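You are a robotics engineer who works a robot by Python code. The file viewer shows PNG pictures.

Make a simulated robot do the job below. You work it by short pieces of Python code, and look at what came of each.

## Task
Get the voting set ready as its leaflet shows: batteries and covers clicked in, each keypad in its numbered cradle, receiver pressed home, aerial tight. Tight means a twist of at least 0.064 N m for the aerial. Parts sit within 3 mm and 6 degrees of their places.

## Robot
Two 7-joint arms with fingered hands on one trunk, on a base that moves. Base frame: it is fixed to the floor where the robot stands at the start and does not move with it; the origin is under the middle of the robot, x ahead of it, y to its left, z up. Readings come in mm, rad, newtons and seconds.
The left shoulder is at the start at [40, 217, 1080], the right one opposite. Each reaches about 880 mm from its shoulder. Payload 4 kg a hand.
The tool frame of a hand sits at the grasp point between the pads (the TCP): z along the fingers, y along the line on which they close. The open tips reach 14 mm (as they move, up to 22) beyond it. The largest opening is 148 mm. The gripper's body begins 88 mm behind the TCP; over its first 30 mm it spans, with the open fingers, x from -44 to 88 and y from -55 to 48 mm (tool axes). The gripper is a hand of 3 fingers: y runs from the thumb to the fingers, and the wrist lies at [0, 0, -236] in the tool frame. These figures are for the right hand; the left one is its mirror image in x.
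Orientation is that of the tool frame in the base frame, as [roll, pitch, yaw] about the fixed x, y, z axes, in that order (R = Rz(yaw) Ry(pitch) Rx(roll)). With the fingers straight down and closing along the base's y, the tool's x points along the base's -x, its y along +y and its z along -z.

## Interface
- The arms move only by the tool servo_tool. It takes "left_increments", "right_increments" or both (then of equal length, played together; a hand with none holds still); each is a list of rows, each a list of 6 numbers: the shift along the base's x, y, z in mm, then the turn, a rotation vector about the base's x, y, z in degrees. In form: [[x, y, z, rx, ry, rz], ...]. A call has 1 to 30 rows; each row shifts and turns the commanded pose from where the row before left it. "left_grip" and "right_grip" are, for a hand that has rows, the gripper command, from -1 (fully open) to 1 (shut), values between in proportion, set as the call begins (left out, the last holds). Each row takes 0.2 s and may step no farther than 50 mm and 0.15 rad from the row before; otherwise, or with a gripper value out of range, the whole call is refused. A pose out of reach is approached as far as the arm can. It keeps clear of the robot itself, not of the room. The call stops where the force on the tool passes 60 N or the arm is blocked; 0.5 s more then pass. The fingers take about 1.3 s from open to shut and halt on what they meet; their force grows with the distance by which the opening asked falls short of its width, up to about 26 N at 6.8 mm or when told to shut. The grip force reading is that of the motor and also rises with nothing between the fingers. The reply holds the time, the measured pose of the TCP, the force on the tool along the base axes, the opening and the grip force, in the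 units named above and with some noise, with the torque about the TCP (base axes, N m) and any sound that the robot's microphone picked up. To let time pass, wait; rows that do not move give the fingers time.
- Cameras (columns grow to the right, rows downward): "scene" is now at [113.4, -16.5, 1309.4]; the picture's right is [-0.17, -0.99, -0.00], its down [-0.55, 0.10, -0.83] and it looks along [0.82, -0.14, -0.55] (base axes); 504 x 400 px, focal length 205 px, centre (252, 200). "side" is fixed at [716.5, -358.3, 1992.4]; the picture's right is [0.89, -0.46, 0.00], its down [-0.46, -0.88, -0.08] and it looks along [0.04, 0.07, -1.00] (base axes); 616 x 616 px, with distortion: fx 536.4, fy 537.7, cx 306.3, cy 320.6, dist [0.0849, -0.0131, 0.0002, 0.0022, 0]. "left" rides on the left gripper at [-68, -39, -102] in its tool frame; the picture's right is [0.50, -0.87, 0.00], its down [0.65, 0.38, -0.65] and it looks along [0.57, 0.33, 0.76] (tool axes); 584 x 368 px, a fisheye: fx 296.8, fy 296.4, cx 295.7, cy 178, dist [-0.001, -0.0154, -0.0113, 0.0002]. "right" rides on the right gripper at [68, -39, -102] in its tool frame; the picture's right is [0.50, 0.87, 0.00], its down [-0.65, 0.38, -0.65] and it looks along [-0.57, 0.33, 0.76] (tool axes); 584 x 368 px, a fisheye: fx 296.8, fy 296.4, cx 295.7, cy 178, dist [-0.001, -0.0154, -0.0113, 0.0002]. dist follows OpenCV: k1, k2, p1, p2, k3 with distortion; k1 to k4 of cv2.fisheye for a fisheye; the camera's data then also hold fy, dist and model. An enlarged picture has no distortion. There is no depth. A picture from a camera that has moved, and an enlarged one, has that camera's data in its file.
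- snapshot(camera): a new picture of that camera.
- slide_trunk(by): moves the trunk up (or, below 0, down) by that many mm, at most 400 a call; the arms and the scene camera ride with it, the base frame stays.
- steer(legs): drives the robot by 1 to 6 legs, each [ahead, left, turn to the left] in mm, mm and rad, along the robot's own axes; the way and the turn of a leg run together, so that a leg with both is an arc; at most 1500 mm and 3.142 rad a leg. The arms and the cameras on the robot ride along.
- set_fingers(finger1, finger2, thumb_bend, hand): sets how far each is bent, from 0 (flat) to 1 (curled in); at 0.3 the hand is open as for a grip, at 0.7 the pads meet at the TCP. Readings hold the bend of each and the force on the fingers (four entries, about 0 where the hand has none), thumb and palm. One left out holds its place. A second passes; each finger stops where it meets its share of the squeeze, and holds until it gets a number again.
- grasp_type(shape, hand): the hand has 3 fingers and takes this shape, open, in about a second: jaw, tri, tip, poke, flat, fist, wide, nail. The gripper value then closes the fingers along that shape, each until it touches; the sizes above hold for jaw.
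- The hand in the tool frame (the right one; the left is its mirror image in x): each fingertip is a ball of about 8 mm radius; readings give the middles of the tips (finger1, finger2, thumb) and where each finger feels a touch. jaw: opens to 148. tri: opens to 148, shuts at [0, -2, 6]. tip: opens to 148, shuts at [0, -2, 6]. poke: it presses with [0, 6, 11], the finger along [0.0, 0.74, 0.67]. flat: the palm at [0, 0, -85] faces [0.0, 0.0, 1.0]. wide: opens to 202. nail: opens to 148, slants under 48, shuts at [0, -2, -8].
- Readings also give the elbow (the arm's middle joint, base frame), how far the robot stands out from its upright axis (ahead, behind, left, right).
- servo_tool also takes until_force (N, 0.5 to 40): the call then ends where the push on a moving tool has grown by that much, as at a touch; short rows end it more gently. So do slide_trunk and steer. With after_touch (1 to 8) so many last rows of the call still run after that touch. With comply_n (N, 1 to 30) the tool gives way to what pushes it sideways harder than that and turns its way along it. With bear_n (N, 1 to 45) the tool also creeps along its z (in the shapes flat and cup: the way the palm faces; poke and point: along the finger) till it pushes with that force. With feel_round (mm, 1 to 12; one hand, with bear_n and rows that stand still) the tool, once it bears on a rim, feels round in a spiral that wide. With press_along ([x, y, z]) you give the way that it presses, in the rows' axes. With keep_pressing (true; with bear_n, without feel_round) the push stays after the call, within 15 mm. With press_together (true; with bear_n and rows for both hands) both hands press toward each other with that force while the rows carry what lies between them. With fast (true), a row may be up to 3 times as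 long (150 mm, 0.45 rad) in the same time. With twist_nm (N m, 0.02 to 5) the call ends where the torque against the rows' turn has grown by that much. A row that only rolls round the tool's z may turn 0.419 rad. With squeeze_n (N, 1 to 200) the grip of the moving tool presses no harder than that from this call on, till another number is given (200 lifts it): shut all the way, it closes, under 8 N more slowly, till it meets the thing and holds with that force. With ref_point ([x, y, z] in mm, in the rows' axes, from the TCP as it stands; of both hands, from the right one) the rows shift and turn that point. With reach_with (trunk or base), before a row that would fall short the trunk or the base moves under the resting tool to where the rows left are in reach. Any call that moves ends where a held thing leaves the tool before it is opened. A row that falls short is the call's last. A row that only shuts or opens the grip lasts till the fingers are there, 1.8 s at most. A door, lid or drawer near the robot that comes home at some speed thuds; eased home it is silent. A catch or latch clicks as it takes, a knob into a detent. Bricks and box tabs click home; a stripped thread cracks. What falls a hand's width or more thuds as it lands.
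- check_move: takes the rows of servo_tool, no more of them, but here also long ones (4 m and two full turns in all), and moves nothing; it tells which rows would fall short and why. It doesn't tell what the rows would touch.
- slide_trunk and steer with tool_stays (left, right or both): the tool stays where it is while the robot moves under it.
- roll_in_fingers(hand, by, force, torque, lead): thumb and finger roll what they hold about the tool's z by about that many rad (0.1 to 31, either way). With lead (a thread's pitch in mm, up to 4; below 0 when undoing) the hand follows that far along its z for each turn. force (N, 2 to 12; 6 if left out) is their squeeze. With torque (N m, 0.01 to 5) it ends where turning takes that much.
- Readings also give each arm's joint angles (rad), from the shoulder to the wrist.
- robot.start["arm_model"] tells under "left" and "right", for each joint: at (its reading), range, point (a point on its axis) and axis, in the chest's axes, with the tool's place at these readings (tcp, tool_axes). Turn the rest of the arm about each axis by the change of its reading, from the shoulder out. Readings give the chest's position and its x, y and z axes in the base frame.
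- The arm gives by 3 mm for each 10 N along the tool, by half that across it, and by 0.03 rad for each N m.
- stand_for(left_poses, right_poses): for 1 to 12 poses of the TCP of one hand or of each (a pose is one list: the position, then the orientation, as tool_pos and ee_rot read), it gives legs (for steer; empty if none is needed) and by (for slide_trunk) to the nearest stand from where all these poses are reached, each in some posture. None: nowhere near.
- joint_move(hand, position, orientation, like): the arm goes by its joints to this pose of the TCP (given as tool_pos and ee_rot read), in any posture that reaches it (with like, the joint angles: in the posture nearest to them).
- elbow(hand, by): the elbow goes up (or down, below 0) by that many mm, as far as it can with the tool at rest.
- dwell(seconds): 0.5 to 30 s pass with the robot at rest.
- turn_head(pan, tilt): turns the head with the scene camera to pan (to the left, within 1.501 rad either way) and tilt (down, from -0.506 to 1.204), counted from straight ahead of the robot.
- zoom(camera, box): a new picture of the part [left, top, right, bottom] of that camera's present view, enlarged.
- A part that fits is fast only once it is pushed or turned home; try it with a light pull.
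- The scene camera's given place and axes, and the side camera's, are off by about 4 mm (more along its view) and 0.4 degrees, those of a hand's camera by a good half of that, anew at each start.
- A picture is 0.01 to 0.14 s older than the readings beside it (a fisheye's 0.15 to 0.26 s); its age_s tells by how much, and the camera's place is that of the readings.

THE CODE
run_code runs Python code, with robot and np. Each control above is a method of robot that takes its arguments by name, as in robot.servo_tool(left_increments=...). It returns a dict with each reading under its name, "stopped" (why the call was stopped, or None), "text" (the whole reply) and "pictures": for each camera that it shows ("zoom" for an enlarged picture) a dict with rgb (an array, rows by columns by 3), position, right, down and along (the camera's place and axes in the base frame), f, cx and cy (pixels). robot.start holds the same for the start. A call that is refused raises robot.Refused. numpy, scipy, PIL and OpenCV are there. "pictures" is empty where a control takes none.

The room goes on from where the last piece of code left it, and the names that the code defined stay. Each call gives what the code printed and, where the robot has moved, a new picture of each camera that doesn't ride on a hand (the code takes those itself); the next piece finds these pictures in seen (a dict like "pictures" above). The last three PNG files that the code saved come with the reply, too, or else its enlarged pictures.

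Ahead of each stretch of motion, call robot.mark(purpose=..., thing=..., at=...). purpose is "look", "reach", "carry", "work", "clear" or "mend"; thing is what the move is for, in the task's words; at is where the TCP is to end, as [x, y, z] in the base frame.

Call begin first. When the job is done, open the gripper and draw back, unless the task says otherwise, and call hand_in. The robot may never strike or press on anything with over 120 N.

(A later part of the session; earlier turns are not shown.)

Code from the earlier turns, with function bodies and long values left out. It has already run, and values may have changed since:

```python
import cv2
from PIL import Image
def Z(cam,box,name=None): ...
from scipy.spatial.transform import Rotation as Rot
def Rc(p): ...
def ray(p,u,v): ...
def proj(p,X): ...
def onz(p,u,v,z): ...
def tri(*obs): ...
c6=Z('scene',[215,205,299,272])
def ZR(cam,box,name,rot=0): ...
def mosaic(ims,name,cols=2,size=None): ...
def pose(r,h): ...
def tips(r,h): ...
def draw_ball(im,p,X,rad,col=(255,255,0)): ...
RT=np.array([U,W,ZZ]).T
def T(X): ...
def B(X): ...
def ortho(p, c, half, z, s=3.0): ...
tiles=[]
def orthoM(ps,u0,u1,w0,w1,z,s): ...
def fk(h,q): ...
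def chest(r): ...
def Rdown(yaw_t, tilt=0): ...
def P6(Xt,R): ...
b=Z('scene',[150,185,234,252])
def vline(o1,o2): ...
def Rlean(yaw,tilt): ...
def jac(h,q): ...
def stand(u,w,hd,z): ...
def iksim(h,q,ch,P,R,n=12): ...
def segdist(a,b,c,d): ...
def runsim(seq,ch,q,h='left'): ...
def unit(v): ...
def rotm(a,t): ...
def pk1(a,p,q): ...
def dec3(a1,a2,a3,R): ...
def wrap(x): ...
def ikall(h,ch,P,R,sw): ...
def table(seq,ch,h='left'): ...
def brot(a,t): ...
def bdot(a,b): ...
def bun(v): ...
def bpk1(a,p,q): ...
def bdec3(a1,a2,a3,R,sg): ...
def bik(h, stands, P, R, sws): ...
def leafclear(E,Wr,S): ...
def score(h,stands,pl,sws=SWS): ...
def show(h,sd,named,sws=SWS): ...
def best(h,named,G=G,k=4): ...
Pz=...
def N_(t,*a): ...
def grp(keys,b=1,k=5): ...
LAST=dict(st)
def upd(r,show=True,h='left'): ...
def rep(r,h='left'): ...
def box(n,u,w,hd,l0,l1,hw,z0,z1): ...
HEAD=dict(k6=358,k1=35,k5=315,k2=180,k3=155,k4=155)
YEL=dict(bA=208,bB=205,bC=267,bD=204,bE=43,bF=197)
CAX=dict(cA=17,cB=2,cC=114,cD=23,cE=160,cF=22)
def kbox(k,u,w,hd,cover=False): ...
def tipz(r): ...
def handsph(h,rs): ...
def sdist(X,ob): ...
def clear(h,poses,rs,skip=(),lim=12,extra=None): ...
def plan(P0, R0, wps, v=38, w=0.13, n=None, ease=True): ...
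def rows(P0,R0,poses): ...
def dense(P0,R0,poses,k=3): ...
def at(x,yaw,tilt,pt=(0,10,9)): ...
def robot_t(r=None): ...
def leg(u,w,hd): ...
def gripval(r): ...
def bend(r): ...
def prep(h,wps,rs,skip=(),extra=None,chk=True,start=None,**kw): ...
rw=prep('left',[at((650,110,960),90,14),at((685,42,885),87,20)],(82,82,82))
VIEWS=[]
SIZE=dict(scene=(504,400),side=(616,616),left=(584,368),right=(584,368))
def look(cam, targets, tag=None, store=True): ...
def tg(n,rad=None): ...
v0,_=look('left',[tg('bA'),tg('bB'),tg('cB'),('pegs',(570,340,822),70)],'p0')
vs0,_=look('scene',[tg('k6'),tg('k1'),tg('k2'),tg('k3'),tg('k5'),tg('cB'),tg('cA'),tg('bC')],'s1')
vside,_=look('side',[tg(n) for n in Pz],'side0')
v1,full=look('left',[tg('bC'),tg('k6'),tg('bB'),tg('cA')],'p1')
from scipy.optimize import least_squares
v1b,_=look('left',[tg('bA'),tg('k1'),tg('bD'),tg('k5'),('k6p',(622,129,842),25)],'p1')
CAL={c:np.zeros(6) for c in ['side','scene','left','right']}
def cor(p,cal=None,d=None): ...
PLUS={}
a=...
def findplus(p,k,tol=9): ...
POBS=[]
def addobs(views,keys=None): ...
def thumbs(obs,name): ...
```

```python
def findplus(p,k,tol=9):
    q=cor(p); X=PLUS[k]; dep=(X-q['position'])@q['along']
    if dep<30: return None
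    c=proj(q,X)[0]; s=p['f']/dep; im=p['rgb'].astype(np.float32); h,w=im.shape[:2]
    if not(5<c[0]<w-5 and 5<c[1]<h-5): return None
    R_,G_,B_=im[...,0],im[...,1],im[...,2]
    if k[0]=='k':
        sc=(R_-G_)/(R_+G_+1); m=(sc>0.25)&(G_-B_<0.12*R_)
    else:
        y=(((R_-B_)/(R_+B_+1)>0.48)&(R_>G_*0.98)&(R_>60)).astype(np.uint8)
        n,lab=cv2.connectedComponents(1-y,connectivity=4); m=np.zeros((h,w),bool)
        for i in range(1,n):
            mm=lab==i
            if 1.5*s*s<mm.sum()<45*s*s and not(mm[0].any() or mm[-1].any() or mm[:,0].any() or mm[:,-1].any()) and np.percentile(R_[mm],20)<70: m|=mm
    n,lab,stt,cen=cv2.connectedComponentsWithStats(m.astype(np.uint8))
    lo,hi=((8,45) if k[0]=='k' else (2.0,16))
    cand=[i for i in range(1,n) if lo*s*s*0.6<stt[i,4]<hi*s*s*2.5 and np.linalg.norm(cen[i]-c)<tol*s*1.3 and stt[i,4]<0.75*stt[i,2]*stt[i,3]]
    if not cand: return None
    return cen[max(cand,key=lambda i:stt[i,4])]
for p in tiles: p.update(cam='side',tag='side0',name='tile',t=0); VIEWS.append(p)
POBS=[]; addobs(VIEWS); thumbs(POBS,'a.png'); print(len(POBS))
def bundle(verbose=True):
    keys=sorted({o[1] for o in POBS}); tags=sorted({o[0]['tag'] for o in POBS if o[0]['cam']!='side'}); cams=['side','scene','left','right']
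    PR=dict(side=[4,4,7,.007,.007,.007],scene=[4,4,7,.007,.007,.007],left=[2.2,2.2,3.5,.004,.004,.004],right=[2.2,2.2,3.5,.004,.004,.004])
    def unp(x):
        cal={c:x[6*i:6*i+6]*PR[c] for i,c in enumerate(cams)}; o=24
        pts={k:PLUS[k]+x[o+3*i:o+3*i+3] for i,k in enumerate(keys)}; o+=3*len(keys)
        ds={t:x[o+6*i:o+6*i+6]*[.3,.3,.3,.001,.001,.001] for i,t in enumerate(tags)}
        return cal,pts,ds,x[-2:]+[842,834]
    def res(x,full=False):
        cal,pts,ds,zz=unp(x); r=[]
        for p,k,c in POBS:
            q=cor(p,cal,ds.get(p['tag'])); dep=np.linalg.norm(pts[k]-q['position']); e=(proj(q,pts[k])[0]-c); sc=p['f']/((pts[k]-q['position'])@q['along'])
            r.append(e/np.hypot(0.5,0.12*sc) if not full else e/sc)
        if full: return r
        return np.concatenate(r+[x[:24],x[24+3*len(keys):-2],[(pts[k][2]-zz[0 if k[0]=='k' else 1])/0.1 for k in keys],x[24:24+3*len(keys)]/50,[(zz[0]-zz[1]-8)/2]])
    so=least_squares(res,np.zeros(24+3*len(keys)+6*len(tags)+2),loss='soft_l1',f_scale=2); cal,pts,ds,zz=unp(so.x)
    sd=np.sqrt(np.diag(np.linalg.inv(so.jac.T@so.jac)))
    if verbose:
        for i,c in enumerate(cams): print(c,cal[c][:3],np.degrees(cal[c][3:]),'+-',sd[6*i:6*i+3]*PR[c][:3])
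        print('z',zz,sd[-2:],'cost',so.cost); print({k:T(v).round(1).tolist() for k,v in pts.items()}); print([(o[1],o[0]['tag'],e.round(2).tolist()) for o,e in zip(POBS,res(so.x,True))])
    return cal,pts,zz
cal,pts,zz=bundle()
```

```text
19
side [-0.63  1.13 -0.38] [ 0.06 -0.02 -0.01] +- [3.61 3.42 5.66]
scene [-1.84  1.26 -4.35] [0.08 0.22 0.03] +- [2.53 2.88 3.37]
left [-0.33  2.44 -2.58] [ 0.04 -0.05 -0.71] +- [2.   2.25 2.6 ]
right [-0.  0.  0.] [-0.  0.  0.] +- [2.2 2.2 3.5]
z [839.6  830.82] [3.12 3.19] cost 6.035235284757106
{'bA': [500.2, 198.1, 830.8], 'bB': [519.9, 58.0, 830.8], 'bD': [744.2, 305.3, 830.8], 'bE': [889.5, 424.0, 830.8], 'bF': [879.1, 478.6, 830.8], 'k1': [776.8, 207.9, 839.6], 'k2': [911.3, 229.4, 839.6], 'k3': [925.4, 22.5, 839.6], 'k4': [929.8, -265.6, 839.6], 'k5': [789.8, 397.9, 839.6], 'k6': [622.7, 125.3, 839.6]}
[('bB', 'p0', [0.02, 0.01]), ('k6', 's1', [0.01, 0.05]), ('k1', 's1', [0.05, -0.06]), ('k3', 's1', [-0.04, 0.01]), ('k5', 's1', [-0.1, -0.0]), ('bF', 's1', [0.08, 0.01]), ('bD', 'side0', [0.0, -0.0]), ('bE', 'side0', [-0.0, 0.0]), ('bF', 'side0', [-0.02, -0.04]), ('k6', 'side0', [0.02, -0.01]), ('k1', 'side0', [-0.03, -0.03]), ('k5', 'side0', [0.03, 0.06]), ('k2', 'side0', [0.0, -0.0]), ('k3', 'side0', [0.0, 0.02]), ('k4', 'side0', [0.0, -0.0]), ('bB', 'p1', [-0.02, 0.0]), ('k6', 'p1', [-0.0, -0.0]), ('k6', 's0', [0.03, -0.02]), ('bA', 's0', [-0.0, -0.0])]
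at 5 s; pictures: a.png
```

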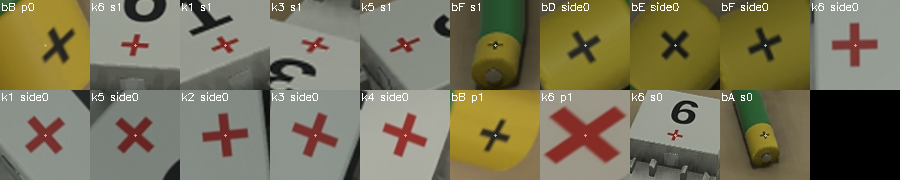

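```python
from scipy.ndimage import map_coordinates, gaussian_filter, gaussian_filter1d
DIM=dict(zt=818.,br=7.1,bl=48.6,by=8.0,kW=26.,kc=25.7,kh=72.,ke=29.8,kH=22.,kf=5.,cL=24.8,cW=26.,cH=17.5,kp=34.,krho=0.8,crho=0.4)
OBJ={}
for k,hd in {**HEAD,**YEL,**CAX}.items(): OBJ[k]=np.array([Pz[k][0],Pz[k][1],hd],float)
def opose(k,o,D):
    # o: (u,w,heading) on the table, or 6 numbers (u,w,z,heading,pitch,roll) free
    if len(o)==3: return B([o[0],o[1],D['zt']+(D['br'] if k[0]=='b' else 0)]),RT@Rot.from_euler('z',o[2],degrees=True).as_matrix()
    return B(o[:3]),RT@Rot.from_euler('ZYX',o[3:],degrees=True).as_matrix()
def oboxes(k,D):
    if k[0]=='k': return [(D['kc'],D['kh'],-D['kW'],D['kW'],0,D['kH']),(-D['ke'],-D['kc'],-D['kW'],D['kW'],0,D['kH']),(-D['ke'],D['kh'],-D['kW'],D['kW'],0,D['kf'])]
    if k[0]=='c': return [(-D['cL'],D['cL'],-D['cW'],D['cW'],0,D['cH'])]
    if k[0]=='b': return [(-D['bl']/2,D['bl']/2,-D['br']*.75,D['br']*.75,-D['br']*.75,D['br']*.75)]
def osamples(k,D,cam):
    # list of sample specs, chosen from the camera place (object frame)
    S=[]
    if k[0]=='b':
        for sg in (1,-1):
            for t in np.linspace(-0.9,0.9,16): S.append(('side',sg,t))
        a0=np.arctan2(cam[2],cam[1])
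        for a in a0+np.linspace(-1.1,1.1,9): S+=[('ring','y',a)]
        for e in (-1,1):
            front=e*cam[0]>D['bl']/2
            for a in a0+(np.pi if front else 0)+np.linspace(-1.25,1.25,8): S.append(('ring',e,a))
        return S
    for bi,bx in enumerate(oboxes(k,D)):
        bx=np.reshape(bx,(3,2))
        for ax in range(3):
            i,j=[m for m in range(3) if m!=ax]
            for si in (0,1):
                for sj in (0,1):
                    vi=(cam[i]-bx[i,si])*(2*si-1)>0; vj=(cam[j]-bx[j,sj])*(2*sj-1)>0
                    if not(vi or vj): continue
                    bottom=(j==2 and sj==0)
                    if bottom and (k[0]=='k' or ax==1): continue
                    if k[0]=='k' and bi==2 and ax!=0: continue
                    L=bx[ax,1]-bx[ax,0]
                    if L<8 and not(ax==0 and bi==1): continue
                    lo,hi=0.08,0.92
                    if k[0]=='k' and bi==2: lo,hi=0.08,0.5
                    if k[0]=='k' and ax==2: lo=0.35; hi=0.88
                    if L<8: lo,hi=0.4,0.6
                    for t in np.linspace(lo,hi,max(2,int(L*(hi-lo)/3.5))): S.append(('box',bi,ax,si,sj,t,vi and vj))
    return S
def opoints(k,S,D,cam):
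    X=np.zeros((len(S),3)); Tn=np.zeros((len(S),3))
    if k[0]=='b':
        d=np.hypot(cam[1],cam[2]); a0=np.arctan2(cam[2],cam[1]); da=np.arccos(D['br']/d)
        for n,s in enumerate(S):
            if s[0]=='side': a=a0+s[1]*da; X[n]=[s[2]*D['bl']/2,D['br']*np.cos(a),D['br']*np.sin(a)]; Tn[n]=[1,0,0]
            else:
                a=s[2]; x=D['by'] if s[1]=='y' else s[1]*(D['bl']/2-0.1); rr=D['br']-(0 if s[1]=='y' else 0.15); X[n]=[x,rr*np.cos(a),rr*np.sin(a)]; Tn[n]=[0,-np.sin(a),np.cos(a)]
        return X,Tn
    bxs=np.array(oboxes(k,D)).reshape(-1,3,2); rho=D[k[0]+'rho']
    A=np.array([s[1:] for s in S],float); bi,ax,si,sj=A[:,:4].astype(int).T; t=A[:,4]; cr=A[:,5]>0; n=np.arange(len(S))
    i=np.where(ax==0,1,0); j=np.where(ax==2,1,2)
    X[n,ax]=bxs[bi,ax,0]+t*(bxs[bi,ax,1]-bxs[bi,ax,0]); X[n,i]=bxs[bi,i,si]-rho*(2*si-1); X[n,j]=bxs[bi,j,sj]-rho*(2*sj-1); Tn[n,ax]=1
    o=np.zeros_like(X); o[n,i]=(2*si-1)*.707; o[n,j]=(2*sj-1)*.707
    nn=bun(np.cross(Tn,cam-X)); nn*=np.sign(bdot(nn,o))[:,None]
    return X+rho*np.where(cr[:,None],o,nn),Tn
def hitbox(o,X,bx,shr=0.45):
    lo=np.array(bx[0::2])+shr; hi=np.array(bx[1::2])-shr; d=X-o; d=np.where(np.abs(d)<1e-9,1e-9,d)
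    t0=(lo-o)/d; t1=(hi-o)/d; tn=np.minimum(t0,t1).max(1); tf=np.maximum(t0,t1).min(1); return (tn<tf)&(tn<1)&(tf>0)
def feats(p):
    if 'F' not in p:
        im=np.log(gaussian_filter(p['rgb'].astype(np.float32),(0.8,0.8,0))+6)
        p['F']=np.stack([im.mean(2),im[...,0]-im[...,1],im[...,2]-im[...,1]],0)
        g=p['rgb'].astype(np.float32); g=gaussian_filter(g,(1.5,1.5,0))+4
        p['teal']=cv2.dilate(((g[...,0]/g[...,1]<0.72)&(g[...,2]/g[...,1]>0.82)&(g[...,2]/g[...,1]<1.2)).astype(np.uint8),np.ones((7,7)))>0 if p['cam'] in('left','right') else None
        if p['teal'] is not None: p['teal']=cv2.dilate(cv2.erode(p['teal'].astype(np.uint8),np.ones((15,15))),np.ones((21,21)))>0
    return p['F']
def handocc(p,o,X):
    m=np.zeros(len(X),bool)
    for h in ('left','right'):
        s=p.get('state')
        if not s: continue
        P,R=pose(s,h); rs=[np.hypot(*t[:2]) for t in s[h+'_fingertips']]; S=handsph(h,rs)
        if p['cam']==h: S=S[(S[:,3]<15)]
        C=P+S[:,:3]@R.T; d=X-o; L=np.linalg.norm(d,axis=1); d=d/L[:,None]; t=d@(C-o).T
        ds=np.linalg.norm((C-o)[None]-t[...,None]*d[:,None],axis=2); m|=((ds<S[:,3]+1)&(t>0)&(t<L[:,None]+8)).any(1)
    return m
def measure(p,k,o,D,cal,win,others=None,d6=None):
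    q=cor(p,cal,d6); P,R=opose(k,o,D); cam=R.T@(q['position']-P); S=osamples(k,D,cam); X,Tn=opoints(k,S,D,cam)
    ok=np.ones(len(S),bool)
    if k[0]=='k':
        for bx in oboxes(k,D): ok&=~hitbox(cam,X,bx,1.0)
    Xw=P+X@R.T
    for k2,o2 in (others or {}).items():
        if k2==k: continue
        P2,R2=opose(k2,o2,D)
        if np.linalg.norm(P2-P)>220: continue
        for bx in oboxes(k2,D): ok&=~hitbox(R2.T@(q['position']-P2),(Xw-P2)@R2,bx,-2.5 if k2[0]=='b' else -0.6)
    ok&=~handocc(p,q['position'],Xw); dep=(Xw-q['position'])@q['along']; ok&=dep>20
    uv=proj(q,Xw); tv=proj(q,Xw+0.2*Tn@R.T)-uv; tv=bun(tv); nv=np.stack([-tv[:,1],tv[:,0]],1); sc=q['f']/np.maximum(dep,20); F=feats(p); h,w=F.shape[1:]
    ok&=(uv[:,0]>6)&(uv[:,0]<w-7)&(uv[:,1]>6)&(uv[:,1]<h-7); out=[]
    for n in np.where(ok)[0]:
        if p['teal'] is not None and p['teal'][int(uv[n,1]),int(uv[n,0])]: continue
        wp=max(3.0,win*sc[n]); s=np.arange(-wp-2,wp+2.01,0.5); al=np.linspace(-1,1,5)*max(1.5,0.5*sc[n])
        g=uv[n]+s[:,None,None]*nv[n]+al[None,:,None]*tv[n]
        pr=np.stack([map_coordinates(F[c],[g[...,1],g[...,0]],order=1,mode='nearest').mean(1) for c in range(3)]); gr=gaussian_filter1d(pr,1.6,axis=1,order=1)*2
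        crease=S[n][0]=='box' and S[n][6]
        wl=1.0 if (crease or k[0]=='k') else 0.12
        mag=np.sqrt((wl*gr[0])**2+(gr[1]*1.5)**2*(1 if k[0]!='k' else 4)+(gr[2]*1.5)**2*(1 if k[0]!='k' else 4)); m2=mag*np.exp(-0.5*(s/wp)**2); m2[:3]=0; m2[-3:]=0
        i=int(np.argmax(m2))
        if mag[i]<0.015 or mag[i]<mag[i-1] or mag[i]<mag[i+1]: continue
        den=mag[i-1]-2*mag[i]+mag[i+1]; ds=0.25*(mag[i-1]-mag[i+1])/den if den<0 else 0
        out.append((S[n],uv[n]+(s[i]+ds)*nv[n],nv[n],np.hypot(0.5,(0.35 if crease else 0.12)*sc[n]),sc[n]))
    if len(out)<6: return None
    return dict(p=p,k=k,S=[x[0] for x in out],uv=np.array([x[1] for x in out]),n=np.array([x[2] for x in out]),sig=np.array([x[3] for x in out]),sc=np.array([x[4] for x in out]))
def mres(m,o,D,q):
    P,R=opose(m['k'],o,D); X,_=opoints(m['k'],m['S'],D,R.T@(q['position']-P)); return bdot(proj(q,P+X@R.T)-m['uv'],m['n'])
def drawfit(p,ks,D=None,cal=None,ms=(),d6=None):
    D=D or DIM; im=np.clip(p['rgb'].astype(float)*1.35,0,255).astype(np.uint8); q=cor(p,cal,d6)
    for k,o in ks.items():
        P,R=opose(k,o,D); cam=R.T@(q['position']-P); S=osamples(k,D,cam); X,_=opoints(k,S,D,cam)
        for x in proj(q,P+X@R.T):
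            if np.all(np.abs(x)<5000): cv2.circle(im,tuple(int(v) for v in np.round(x*8)),9,(255,0,255),-1,cv2.LINE_AA,3)
    for m in ms:
        if m and m['p'] is p:
            for x in m['uv']: cv2.circle(im,tuple(int(v) for v in np.round(x*8)),7,(0,255,255),-1,cv2.LINE_AA,3)
    return im
def fitone(k,o,views,wins=(5,3,1.5,1.0),D=None,others=None,prior=None,quiet=False):
    D=D or DIM; o=np.array(o,float); o0=o.copy(); ms=[]
    for win in wins:
        ms=[m for m in (measure(p,k,o,D,CAL,win,others) for p in views) if m]
        if not ms: print('no edges',k); return o,ms
        qs=[cor(m['p']) for m in ms]; pr=np.array(prior if prior is not None else [30]*len(o),float)
        so=least_squares(lambda x:np.concatenate([mres(m,x,D,q)/m['sig'] for m,q in zip(ms,qs)]+[(x-o0)/pr]),o,loss='cauchy',f_scale=max(1.5,win*2)); o=so.x
    e=np.concatenate([mres(m,o,D,q)/m['sc'] for m,q in zip(ms,qs)])
    if not quiet: print(k,o,'n',len(e),'med %.2f'%np.median(np.abs(e)),'sd',np.sqrt(np.diag(np.linalg.inv(so.jac.T@so.jac))))
    return o,ms
SV={p['name']:p for p in vside}
ims=[]
for k in OBJ:
    vs=[SV[k]] if k not in('bA',) else [max(tiles,key=lambda p:-np.linalg.norm(proj(p,B(Pz[k]))[0]-308))]
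    OBJ[k],ms=fitone(k,OBJ[k],vs); ims.append(cv2.resize(drawfit(vs[0],{k:OBJ[k]},ms=ms),(310,310),interpolation=cv2.INTER_AREA))
mosaic(ims,'a.png',cols=6)
```

```text
k6 [589.3  130.28 355.96] n 54 med 0.08 sd [0.05 0.04 0.05]
k1 [749.23 190.52  35.5 ] n 60 med 0.09 sd [0.05 0.05 0.06]
k5 [767.37 425.33 312.71] n 57 med 0.06 sd [0.04 0.04 0.05]
k2 [946.04 232.44 180.1 ] n 64 med 0.08 sd [0.04 0.04 0.06]
k3 [956.97  10.32 153.53] n 57 med 0.06 sd [0.04 0.03 0.05]
k4 [ 960.7  -278.52  154.22] n 56 med 0.03 sd [0.04 0.04 0.05]
bA [515.02 210.11 212.02] n 39 med 0.07 sd [0.06 0.06 0.23]
bB [536.57  66.69 203.63] n 48 med 0.13 sd [0.06 0.04 0.17]
bC [684.24  29.79 265.46] n 45 med 0.21 sd [0.06 0.05 0.21]
bD [758.64 315.77 207.02] n 31 med 0.15 sd [0.05 0.06 0.24]
bE [876.76 415.26  43.65] n 44 med 0.11 sd [0.04 0.05 0.21]
bF [894.76 487.12 197.28] n 41 med 0.15 sd [0.05 0.05 0.16]
cA [624.71 203.27  16.87] n 44 med 0.08 sd [0.04 0.04 0.12]
cB [682.25 479.95   2.14] n 46 med 0.06 sd [0.05 0.04 0.14]
cC [960.16 395.48 114.69] n 41 med 0.03 sd [0.04 0.04 0.12]
cD [899.28 310.73  22.52] n 43 med 0.04 sd [0.04 0.04 0.12]
cE [916.01 158.64 160.35] n 47 med 0.05 sd [0.04 0.04 0.11]
cF [ 949.26 -133.75   21.98] n 51 med 0.37 sd [0.05 0.05 0.15]
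at 5 s; pictures: a.png
```

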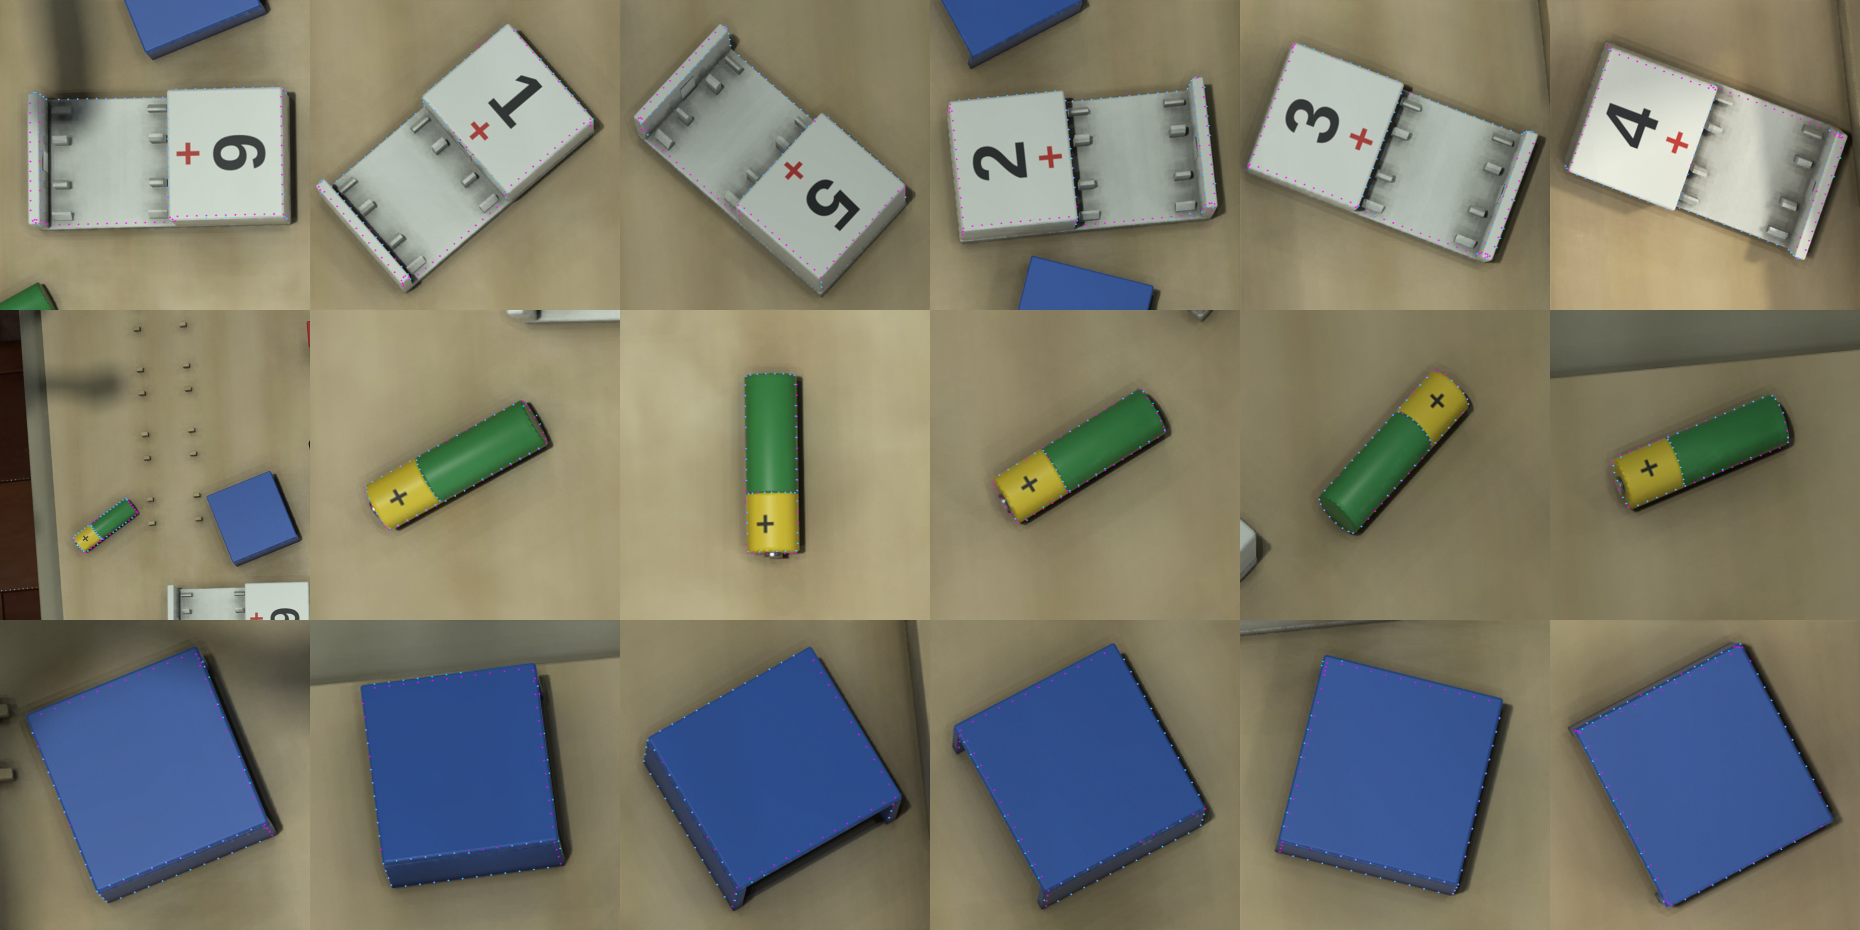

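```python
DIM.update(kW=27.,cW=27.)
for k in OBJ:
    vs=[SV[k]] if k!='bA' else [max(tiles,key=lambda p:-np.linalg.norm(proj(p,B(Pz[k]))[0]-308))]
    OBJ[k],ms=fitone(k,OBJ[k],vs,wins=(3,2,1),quiet=True)
OBJ0={k:v.copy() for k,v in OBJ.items()}
CAMS=['side','scene','left','right']
PRC=dict(side=[4,4,7,.007,.007,.007],scene=[4,4,7,.007,.007,.007],left=[2.2,2.2,3.5,.004,.004,.004],right=[2.2,2.2,3.5,.004,.004,.004])
DT={}
def bundle2(MS,OB_,dkeys,pobs=(),iters=6,fs=2.0,verbose=True,tagsd=(.3,.001),extra=None):
    # MS: measurement sets, m['id'] names the pose in OB_
    ids=sorted({m['id'] for m in MS}|{o[1] for o in pobs}); tags=sorted({m['p']['tag'] for m in MS if m['p']['cam']!='side'}|{o[0]['tag'] for o in pobs if o[0]['cam']!='side'})
    idx={}; x=[]; 
    def add(n,v): idx[n]=np.arange(len(x),len(x)+len(v)); x.extend(v)
    for c in CAMS: add(c,CAL[c])
    for i in ids: add(i,OB_[i])
    for t in tags: add(('t',t),DT.get(t,np.zeros(6)))
    add('D',[DIM[k] for k in dkeys]); x=np.array(x,float); x0=x.copy(); pri=np.full(len(x),50.); mu=x0.copy(); st_=np.full(len(x),1e-2)
    for c in CAMS: pri[idx[c]]=PRC[c]; mu[idx[c]]=0; st_[idx[c][3:]]=1e-5
    for t in tags: pri[idx[('t',t)]]=[tagsd[0]]*3+[tagsd[1]]*3; mu[idx[('t',t)]]=0; st_[idx[('t',t)][3:]]=1e-5
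    pri[idx['D']]=[30 if k=='zt' else 2 for k in dkeys]
    if extra:
        for k,(v,s) in extra.items(): i=idx['D'][dkeys.index(k)]; mu[i]=v; pri[i]=s
    def getq(p,x): return cor(p,{p['cam']:x[idx[p['cam']]]},x[idx[('t',p['tag'])]] if p['cam']!='side' else None)
    def f(m,x):
        D={**DIM,**dict(zip(dkeys,x[idx['D']]))}
        if isinstance(m,dict): return mres(m,x[idx[m['id']]],D,getq(m['p'],x))/m['sig']/np.sqrt(max(1,len(m['sig'])/12))
        p,k,c=m; P,R=opose(k,x[idx[k]],D); X=P+R@[D['kp'],0,D['kH']]; q=getq(p,x); return (proj(q,X)[0]-c)/np.hypot(.4,.08*q['f']/((X-q['position'])@q['along']))
    for it in range(iters):
        H=np.diag(1/pri**2); g=(x-mu)/pri**2; cost=0
        for m in list(MS)+list(pobs):
            p=m['p'] if isinstance(m,dict) else m[0]; i_=m['id'] if isinstance(m,dict) else m[1]
            dk=[j for j,kk in zip(idx['D'],dkeys) if kk=='zt' or kk[0]==i_[0]]
            ii=np.r_[idx[p['cam']],idx[i_],dk,idx[('t',p['tag'])] if p['cam']!='side' else []].astype(int); r0=f(m,x); J=np.zeros((len(r0),len(ii)))
            for n,j in enumerate(ii): x[j]+=st_[j]; J[:,n]=(f(m,x)-r0)/st_[j]; x[j]-=st_[j]
            wgt=1/(1+(r0*np.sqrt(max(1,len(r0)/12))/fs)**2); H[np.ix_(ii,ii)]+=J.T@(J*wgt[:,None]); g[ii]+=J.T@(r0*wgt); cost+=(wgt*r0**2).sum()
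        x-=np.linalg.solve(H,g)
    sd=np.sqrt(np.diag(np.linalg.inv(H)))
    for c in CAMS: CAL[c]=x[idx[c]].copy()
    for i in ids: OB_[i]=x[idx[i]].copy()
    for t in tags: DT[t]=x[idx[('t',t)]].copy()
    DIM.update({k:float(v) for k,v in zip(dkeys,x[idx['D']])})
    if verbose:
        for c in CAMS: print(c,CAL[c][:3],np.degrees(CAL[c][3:]),'+-',sd[idx[c]][:3],np.degrees(sd[idx[c]][3:]))
        print({k:(round(DIM[k],2),round(float(s),2)) for k,s in zip(dkeys,sd[idx['D']])},'cost %.0f'%cost)
        print({t:(DT[t][:3].round(2).tolist(),np.degrees(DT[t][3:]).round(2).tolist()) for t in tags})
PAIRS=[(SV[k],k) for k in OBJ if k!='bA']+[(max(tiles,key=lambda p:-np.linalg.norm(proj(p,B(Pz['bA']))[0]-308)),'bA')]
PAIRS+=[(p,p['name']) for p in v0+vs0+v1+v1b if p['name'] in OBJ and (p['tag'],p['name']) not in [('p1','k5'),('p1','k1'),('p1','bD')]]+[(c6,k) for k in ('k6','cA','bA','bB','bC')]+[(v1b[-1],'k6'),(v1[1],'bA')]
for c in cal: CAL[c]=cal[c].copy()
DIM['zt']=817.6
# per-view pre-alignment, then edges for the joint solve
MS=[]
for p,k in PAIRS:
    o,ms=fitone(k,OBJ[k],[p],wins=(6,4,2,1.5),others=OBJ,quiet=True,prior=[8,8,3])
    for m in ms: m['id']=k; MS.append(m)
    if p['cam']!='side': print(p['tag'],k,o-OBJ[k],len(ms[0]['S']) if ms else 0)
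KOBS=[o for o in POBS if o[1][0]=='k']
DK=['zt','br','bl','by','kW','kc','kh','ke','kH','kf','cL','cW','cH','kp']
bundle2(MS,OBJ,DK,KOBS,fs=5)
```

```text
p0 bA [-1.5  -1.86 -0.26] 46
p0 bB [-2.21 -1.5   0.18] 47
p0 cB [-1.42 -5.73 -0.14] 41
s1 k6 [-0.81 -2.29 -0.11] 94
s1 k1 [-1.11 -2.07 -0.11] 82
s1 k2 [ 0.08 -2.58  0.02] 37
s1 k3 [-0.27 -2.7  -0.09] 71
s1 k5 [-0.78 -3.32  0.75] 65
s1 cB [-0.6  -2.99  0.27] 44
s1 cA [-0.61 -2.46 -0.13] 48
s1 bC [-1.75 -2.14  1.71] 49
p1 bC [-1.97 -1.67 -0.06] 56
p1 k6 [-0.22 -2.74 -0.3 ] 56
p1 bB [-0.8  -1.1  -0.57] 45
p1 cA [ 0.97 -3.74 -0.13] 8
p1 bA [ 2.34 -3.73 -0.93] 48
s0 k6 [-1.7  -1.98 -0.08] 82
s0 cA [-1.39 -1.97  0.43] 36
s0 bA [-2.4  -2.02 -1.56] 33
s0 bB [-2.1  -2.23 -1.08] 25
s0 bC [-1.6 -2.   2.1] 43
p1 k6 [-0.25 -2.97 -0.35] 33
p1 bA [ 2.37 -3.43 -3.7 ] 45
side [-0.42 -1.65 -0.32] [ 0.11  0.1  -0.1 ] +- [2.19 1.78 2.58] [0.06 0.08 0.11]
scene [-4.41  0.96 -5.44] [ 0.12  0.18 -0.05] +- [1.54 2.22 1.65] [0.05 0.1  0.08]
left [ 1.01  3.83 -3.6 ] [ 0.15  0.38 -0.18] +- [1.74 1.25 2.14] [0.06 0.08 0.09]
right [0. 0. 0.] [0. 0. 0.] +- [2.2 2.2 3.5] [0.23 0.23 0.23]
{'zt': (817.58, 2.43), 'br': (6.93, 0.03), 'bl': (48.31, 0.16), 'by': (8.31, 0.05), 'kW': (26.87, 0.09), 'kc': (25.81, 0.09), 'kh': (72.59, 0.25), 'ke': (30.74, 0.12), 'kH': (22.53, 0.12), 'kf': (4.64, 0.13), 'cL': (25.36, 0.09), 'cW': (26.74, 0.09), 'cH': (17.15, 0.11), 'kp': (34.22, 0.12)} cost 536
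{'p0': ([0.31, 0.19, -0.08], [0.0, -0.02, -0.1]), 'p1': ([-0.29, -0.12, 0.05], [0.01, 0.05, 0.09]), 's0': ([0.05, -0.06, 0.36], [-0.02, 0.0, -0.04]), 's1': ([-0.08, 0.06, -0.37], [0.02, 0.0, 0.04])}
at 5 s; pictures: none, as the robot has not moved
```

```python
def remeasure(pairs,OB_,win,others=None):
    MS=[]
    for p,k in pairs:
        m=measure(p,k,OB_[k],DIM,CAL,win,others if others is not None else OB_,DT.get(p['tag']))
        if m: m['id']=k; MS.append(m)
    return MS
for win in (1.5,0.8):
    MS=remeasure(PAIRS,OBJ,win); bundle2(MS,OBJ,DK,KOBS,fs=2.5,verbose=win<1,iters=4)
print([(m['p']['tag'],m['k'],len(m['S']),round(float(np.median(np.abs(mres(m,OBJ[m['k']],DIM,cor(m['p'],None,DT.get(m['p']['tag'])))/m['sc']))),2)) for m in MS])
print({k:v.round(1).tolist() for k,v in OBJ.items()})
mosaic([drawfit(p,{k:OBJ[k] for k in ks},ms=MS,d6=DT.get(p['tag'])) for p,ks in [(v1[0],['bC']),(v1[1],['k6','cA','bA']),(v0[2],['cB']),(SV['k6'],['k6'])]],'a.png')
```

```text
side [-0.85 -0.93 -1.16] [ 0.04  0.06 -0.08] +- [2.19 1.79 2.58] [0.06 0.08 0.11]
scene [-4.72  0.19 -5.95] [ 0.14  0.2  -0.06] +- [1.54 2.22 1.64] [0.05 0.1  0.08]
left [ 0.75  3.83 -4.06] [ 0.19  0.42 -0.15] +- [1.74 1.24 2.13] [0.06 0.08 0.09]
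right [0. 0. 0.] [0. 0. 0.] +- [2.2 2.2 3.5] [0.23 0.23 0.23]
{'zt': (817.86, 2.42), 'br': (6.88, 0.03), 'bl': (48.48, 0.17), 'by': (8.36, 0.05), 'kW': (26.85, 0.09), 'kc': (25.86, 0.09), 'kh': (72.71, 0.25), 'ke': (30.79, 0.12), 'kH': (22.47, 0.11), 'kf': (4.6, 0.13), 'cL': (25.5, 0.09), 'cW': (26.79, 0.09), 'cH': (16.99, 0.12), 'kp': (34.26, 0.13)} cost 211
{'p0': ([0.3, 0.15, -0.12], [0.01, -0.03, -0.09]), 'p1': ([-0.29, -0.08, 0.09], [-0.0, 0.05, 0.08]), 's0': ([0.01, -0.11, 0.26], [-0.02, -0.0, -0.04]), 's1': ([-0.03, 0.11, -0.27], [0.02, 0.01, 0.04])}
[('side0', 'k6', 83, 0.07), ('side0', 'k1', 78, 0.08), ('side0', 'k5', 78, 0.07), ('side0', 'k2', 93, 0.08), ('side0', 'k3', 92, 0.08), ('side0', 'k4', 91, 0.06), ('side0', 'bB', 51, 0.03), ('side0', 'bC', 50, 0.04), ('side0', 'bD', 45, 0.05), ('side0', 'bE', 51, 0.03), ('side0', 'bF', 52, 0.04), ('side0', 'cA', 66, 0.06), ('side0', 'cB', 57, 0.04), ('side0', 'cC', 62, 0.09), ('side0', 'cD', 65, 0.04), ('side0', 'cE', 68, 0.03), ('side0', 'cF', 43, 0.04), ('side0', 'bA', 39, 0.11), ('p0', 'bA', 47, 0.02), ('p0', 'bB', 49, 0.04), ('p0', 'cB', 56, 0.05), ('s1', 'k6', 91, 0.09), ('s1', 'k1', 78, 0.06), ('s1', 'k2', 30, 0.04), ('s1', 'k3', 64, 0.14), ('s1', 'k5', 47, 0.1), ('s1', 'cB', 50, 0.03), ('s1', 'cA', 48, 0.08), ('s1', 'bC', 46, 0.08), ('p1', 'bC', 52, 0.03), ('p1', 'k6', 45, 0.12), ('p1', 'bB', 40, 0.11), ('p1', 'cA', 9, 0.09), ('p1', 'bA', 47, 0.04), ('s0', 'k6', 101, 0.22), ('s0', 'cA', 41, 0.07), ('s0', 'bA', 35, 0.31), ('s0', 'bB', 34, 0.34), ('s0', 'bC', 39, 0.25), ('p1', 'k6', 29, 0.03), ('p1', 'bA', 41, 0.09)]
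{'k6': [587.1, 130.2, 355.9], 'k1': [747.7, 190.4, 35.4], 'k5': [765.3, 425.5, 312.7], 'k2': [944.3, 231.8, 180.1], 'k3': [954.6, 9.6, 153.5], 'k4': [958.8, -278.1, 154.1], 'bA': [512.7, 211.4, 211.8], 'bB': [534.3, 67.6, 203.5], 'bC': [682.1, 30.5, 265.8], 'bD': [757.2, 316.8, 206.8], 'bE': [875.1, 415.8, 43.2], 'bF': [893.6, 487.8, 198.0], 'cA': [623.1, 204.9, 17.0], 'cB': [681.2, 481.6, 2.2], 'cC': [959.7, 395.7, 114.6], 'cD': [896.9, 311.6, 22.5], 'cE': [913.9, 159.8, 160.2], 'cF': [946.6, -133.7, 21.9]}
at 5 s; pictures: a.png
```

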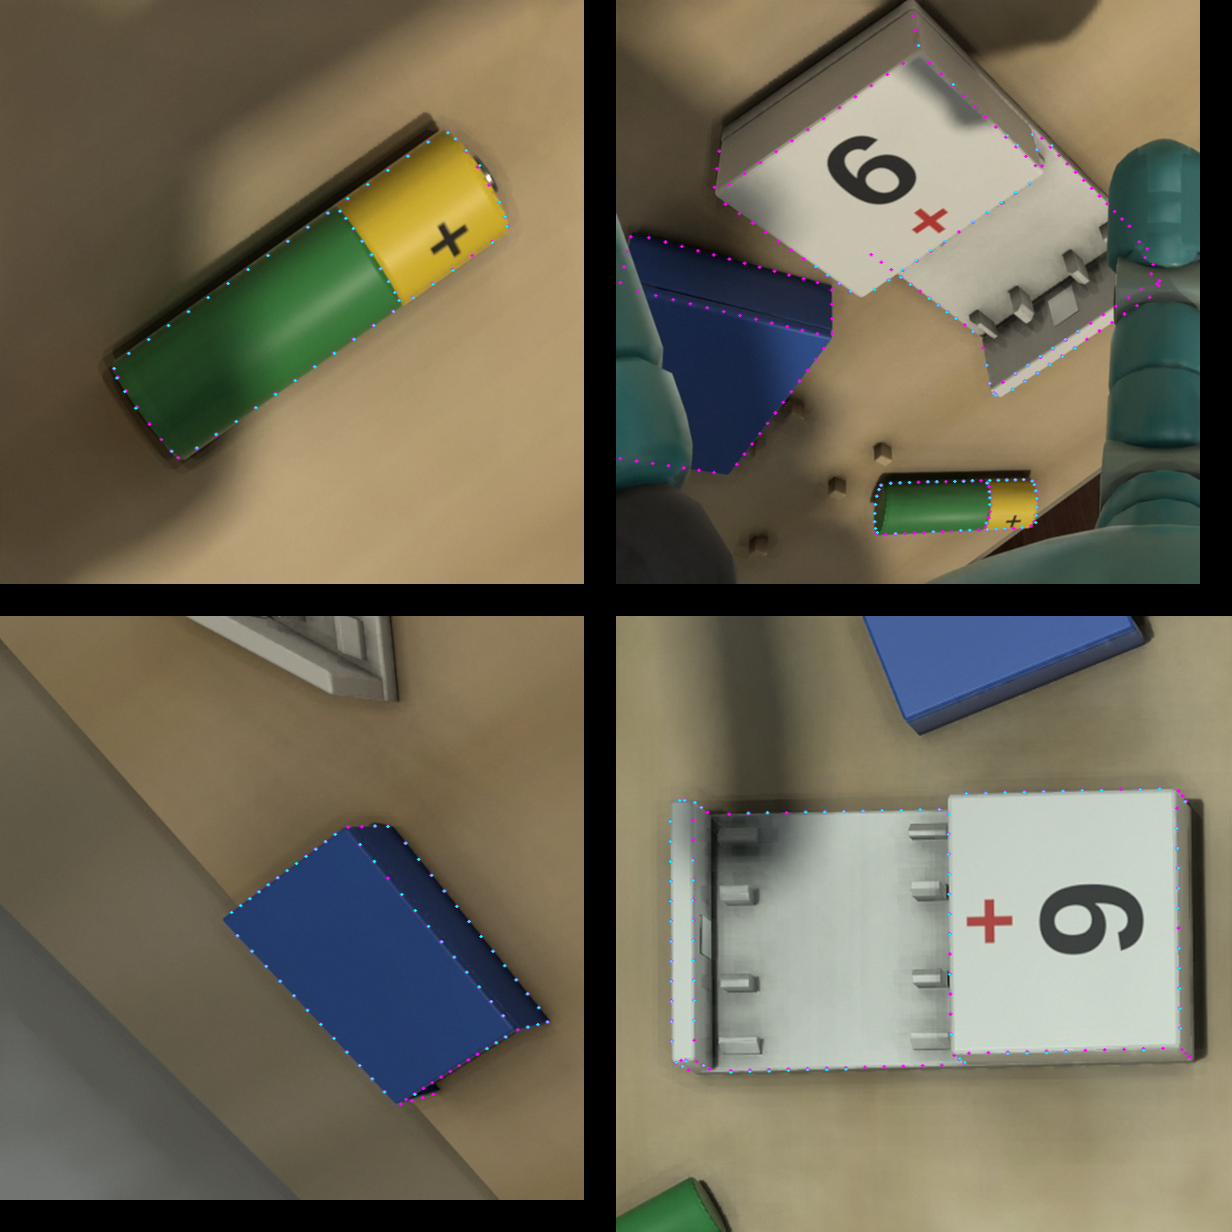

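```python
def toolpt(h,x):
    P,R=pose(LAST,h); return T(P+R@np.array(x,float))
def lookfing(h,tag):
    t=LAST[h+'_fingertips']
    return look(h,[('f%d'%i,toolpt(h,np.array(t[i])+[0,0,-8]),22) for i in range(3)],tag,store=False)[0]
FV66=lookfing('left','p1')
r=upd(robot.set_fingers(finger1=bend(23),finger2=bend(23),hand='left'))
FV22=lookfing('left','p1b')
mosaic(FV66+FV22,'a.png',cols=3)
p=robot.snapshot(camera='left')['pictures']['left']; Image.fromarray(p['rgb']).save('b.png')
```

```text
t 6.7 stop None | left tcp [684.28  35.92 897.6 ] y-heading 87.1 tilt 20.0 F [-0.74 -0.3  -0.1 ] w 66.2 gf 0.1
   q [1.651, -0.086, -1.59, 0.749, -1.724, 1.696, -1.499] elb [ 445.  264. 1108.] bend [0.61, 0.61, 0.41] ff [0.1, 0.0, 0.0, 0.0, 0.1, 0.0] tips [[-22.6, 12.5, 5.6], [22.6, 12.4, 6.0], [0.4, -65.7, 6.3]]
   extra {'left_mean force': [0.02, 0.05, 0.03], 'right_mean force': [0.01, 0.03, 0.07]}
at 7 s; pictures: scene, side, a.png, b.png
```

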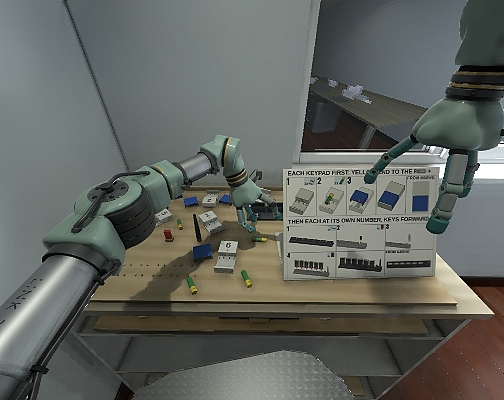

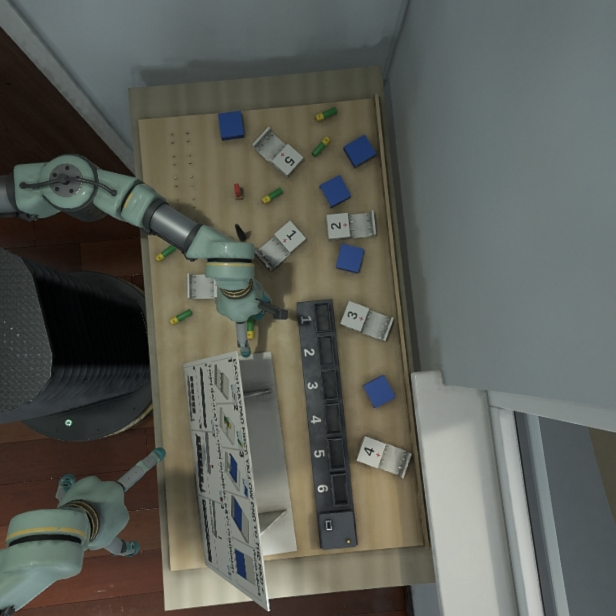

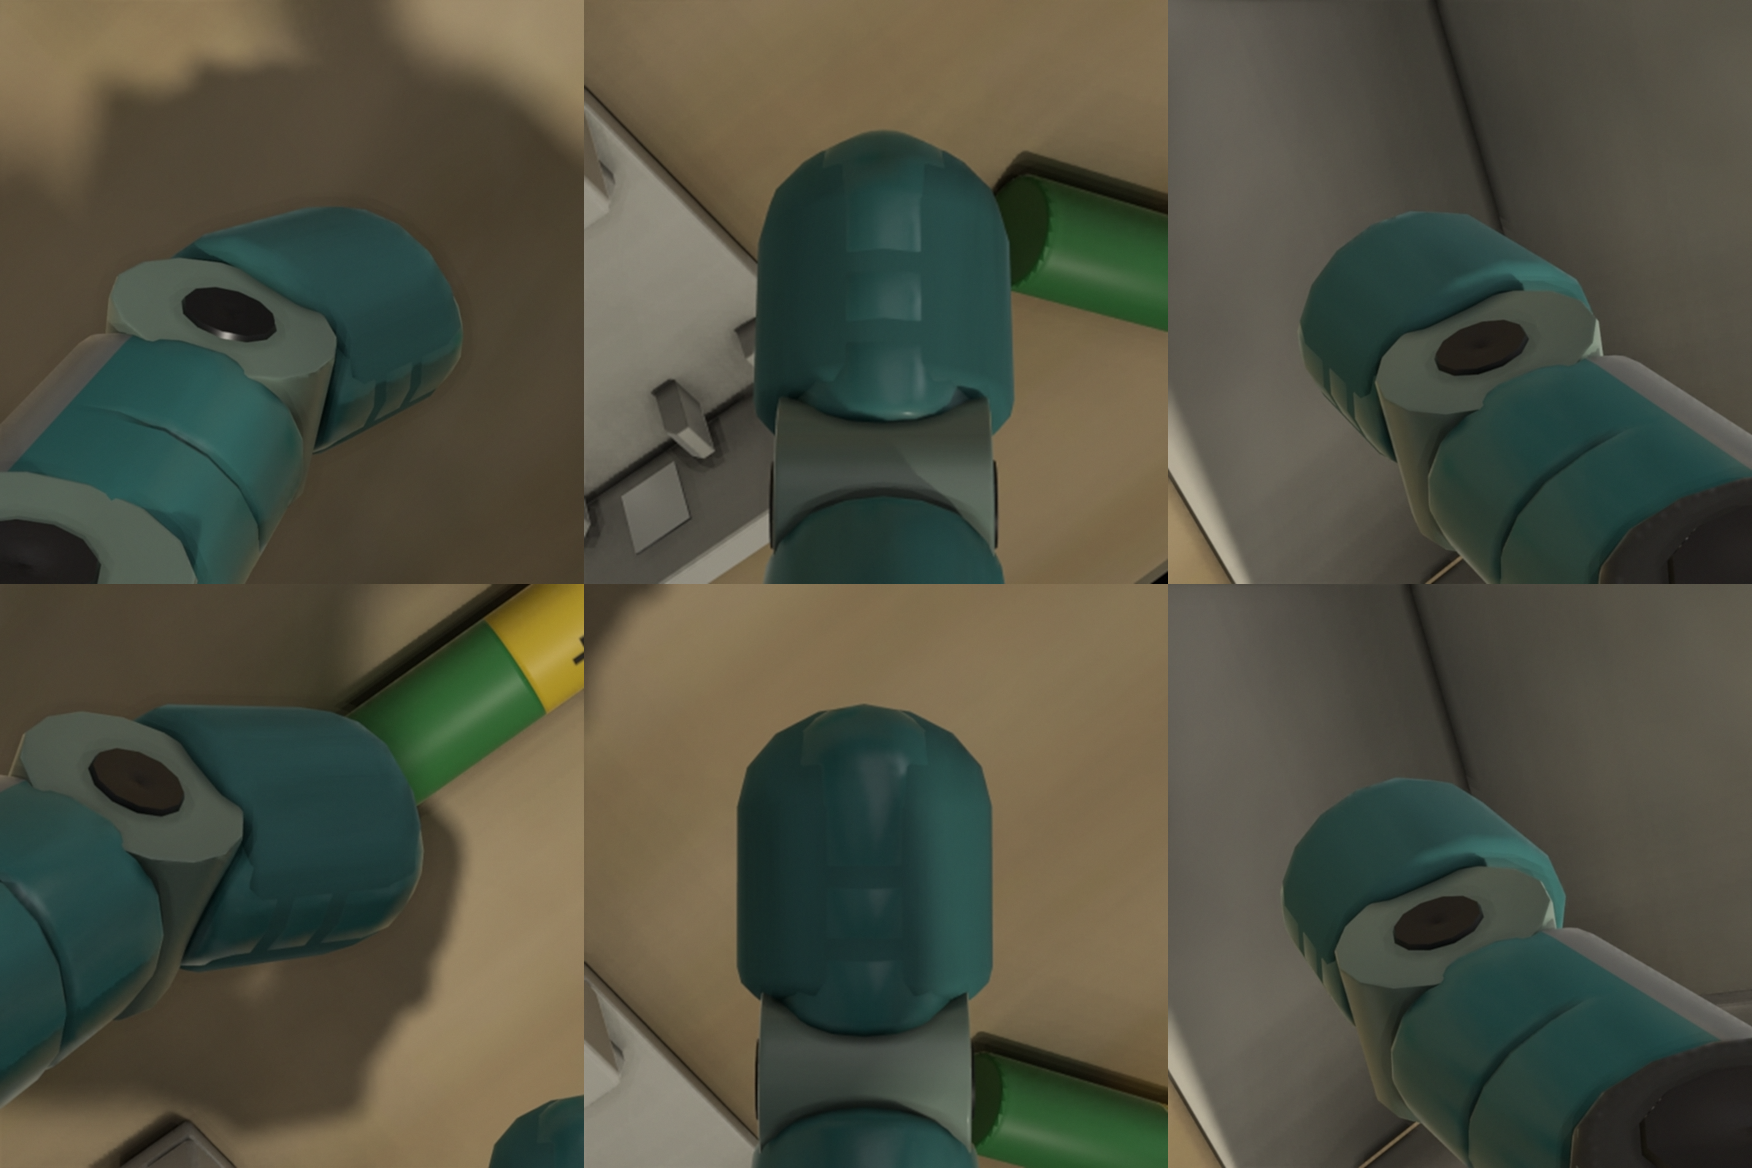

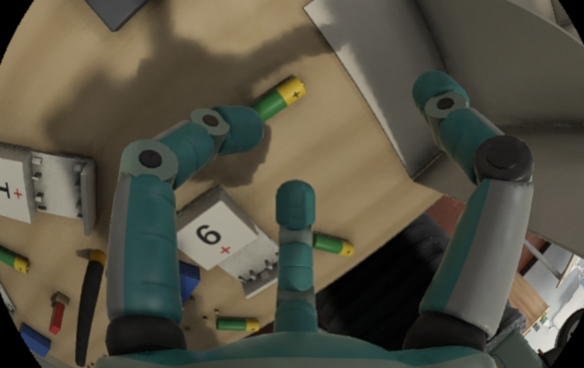

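```python
v2,_=look('left',[tg('bC'),tg('k6'),tg('bB'),tg('bA'),('k6',(622,129,842),25),tg('k1')],'p1b')
vs1,_=look('scene',[('hand',toolpt('left',[0,0,-25]),75),('hand',toolpt('left',[0,10,0]),45)],'s1b',store=False)
vd1,_=look('side',[('hand',toolpt('left',[0,-20,-25]),100)],'side0',store=False)
ims=[]
for p in vs1+vd1:
    im=np.clip(p['rgb']*1.4,0,255).astype(np.uint8)
    for X in tips(LAST,'left'): draw_ball(im,cor(p),X,8)
    ims.append(im)
mosaic(ims,'a.png',cols=3)
PAIRS=[x for x in PAIRS if x[0]['tag']!='p1']+[(p,p['name']) for p in v2]
KOBS=[o for o in KOBS if o[0]['tag']!='p1']; KOBS.append((v2[4],'k6',findplus(v2[4],'k6')))
MS=remeasure([x for x in PAIRS if x[0]['tag']!='p1b'],OBJ,0.8)
for p in v2:
    k=p['name']; o,ms=fitone(k,OBJ[k],[p],wins=(3,2,1),others=OBJ,quiet=True,prior=[8,8,3]); print(k,o-OBJ[k])
    for m in ms: m['id']=k; MS.append(m)
bundle2(MS,OBJ,DK,KOBS,fs=4,verbose=False,iters=4)
MS=remeasure(PAIRS,OBJ,0.8); bundle2(MS,OBJ,DK,KOBS,fs=2.5,iters=4)
```

```text
bC [ 0.42  0.8  -0.02]
k6 [ 0.8   0.89 -0.36]
bB [ 1.18  0.95 -0.42]
bA [0.84 1.14 0.14]
k6 [ 0.69  0.95 -0.11]
k1 [ 0.63  0.71 -0.2 ]
side [-0.32  0.2   0.61] [-0.    0.04 -0.01] +- [2.18 1.72 2.58] [0.06 0.08 0.11]
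scene [-3.74  0.9  -4.51] [ 0.16  0.25 -0.01] +- [1.53 2.21 1.64] [0.05 0.1  0.08]
left [ 0.5   2.51 -3.42] [ 0.11  0.24 -0.14] +- [1.74 1.2  2.14] [0.06 0.08 0.09]
right [0. 0. 0.] [0. 0. 0.] +- [2.2 2.2 3.5] [0.23 0.23 0.23]
{'zt': (816.21, 2.39), 'br': (6.88, 0.03), 'bl': (48.45, 0.17), 'by': (8.36, 0.05), 'kW': (26.83, 0.09), 'kc': (25.86, 0.09), 'kh': (72.7, 0.24), 'ke': (30.79, 0.11), 'kH': (22.46, 0.11), 'kf': (4.69, 0.12), 'cL': (25.51, 0.09), 'cW': (26.82, 0.09), 'cH': (16.9, 0.12), 'kp': (34.25, 0.12)} cost 198
{'p0': ([0.23, 0.14, -0.02], [0.03, 0.05, -0.07]), 'p1b': ([-0.22, -0.09, -0.01], [-0.02, -0.04, 0.07]), 's0': ([0.01, -0.12, 0.22], [-0.02, -0.01, -0.04]), 's1': ([-0.03, 0.12, -0.22], [0.02, 0.02, 0.04])}
at 7 s; pictures: a.png
```

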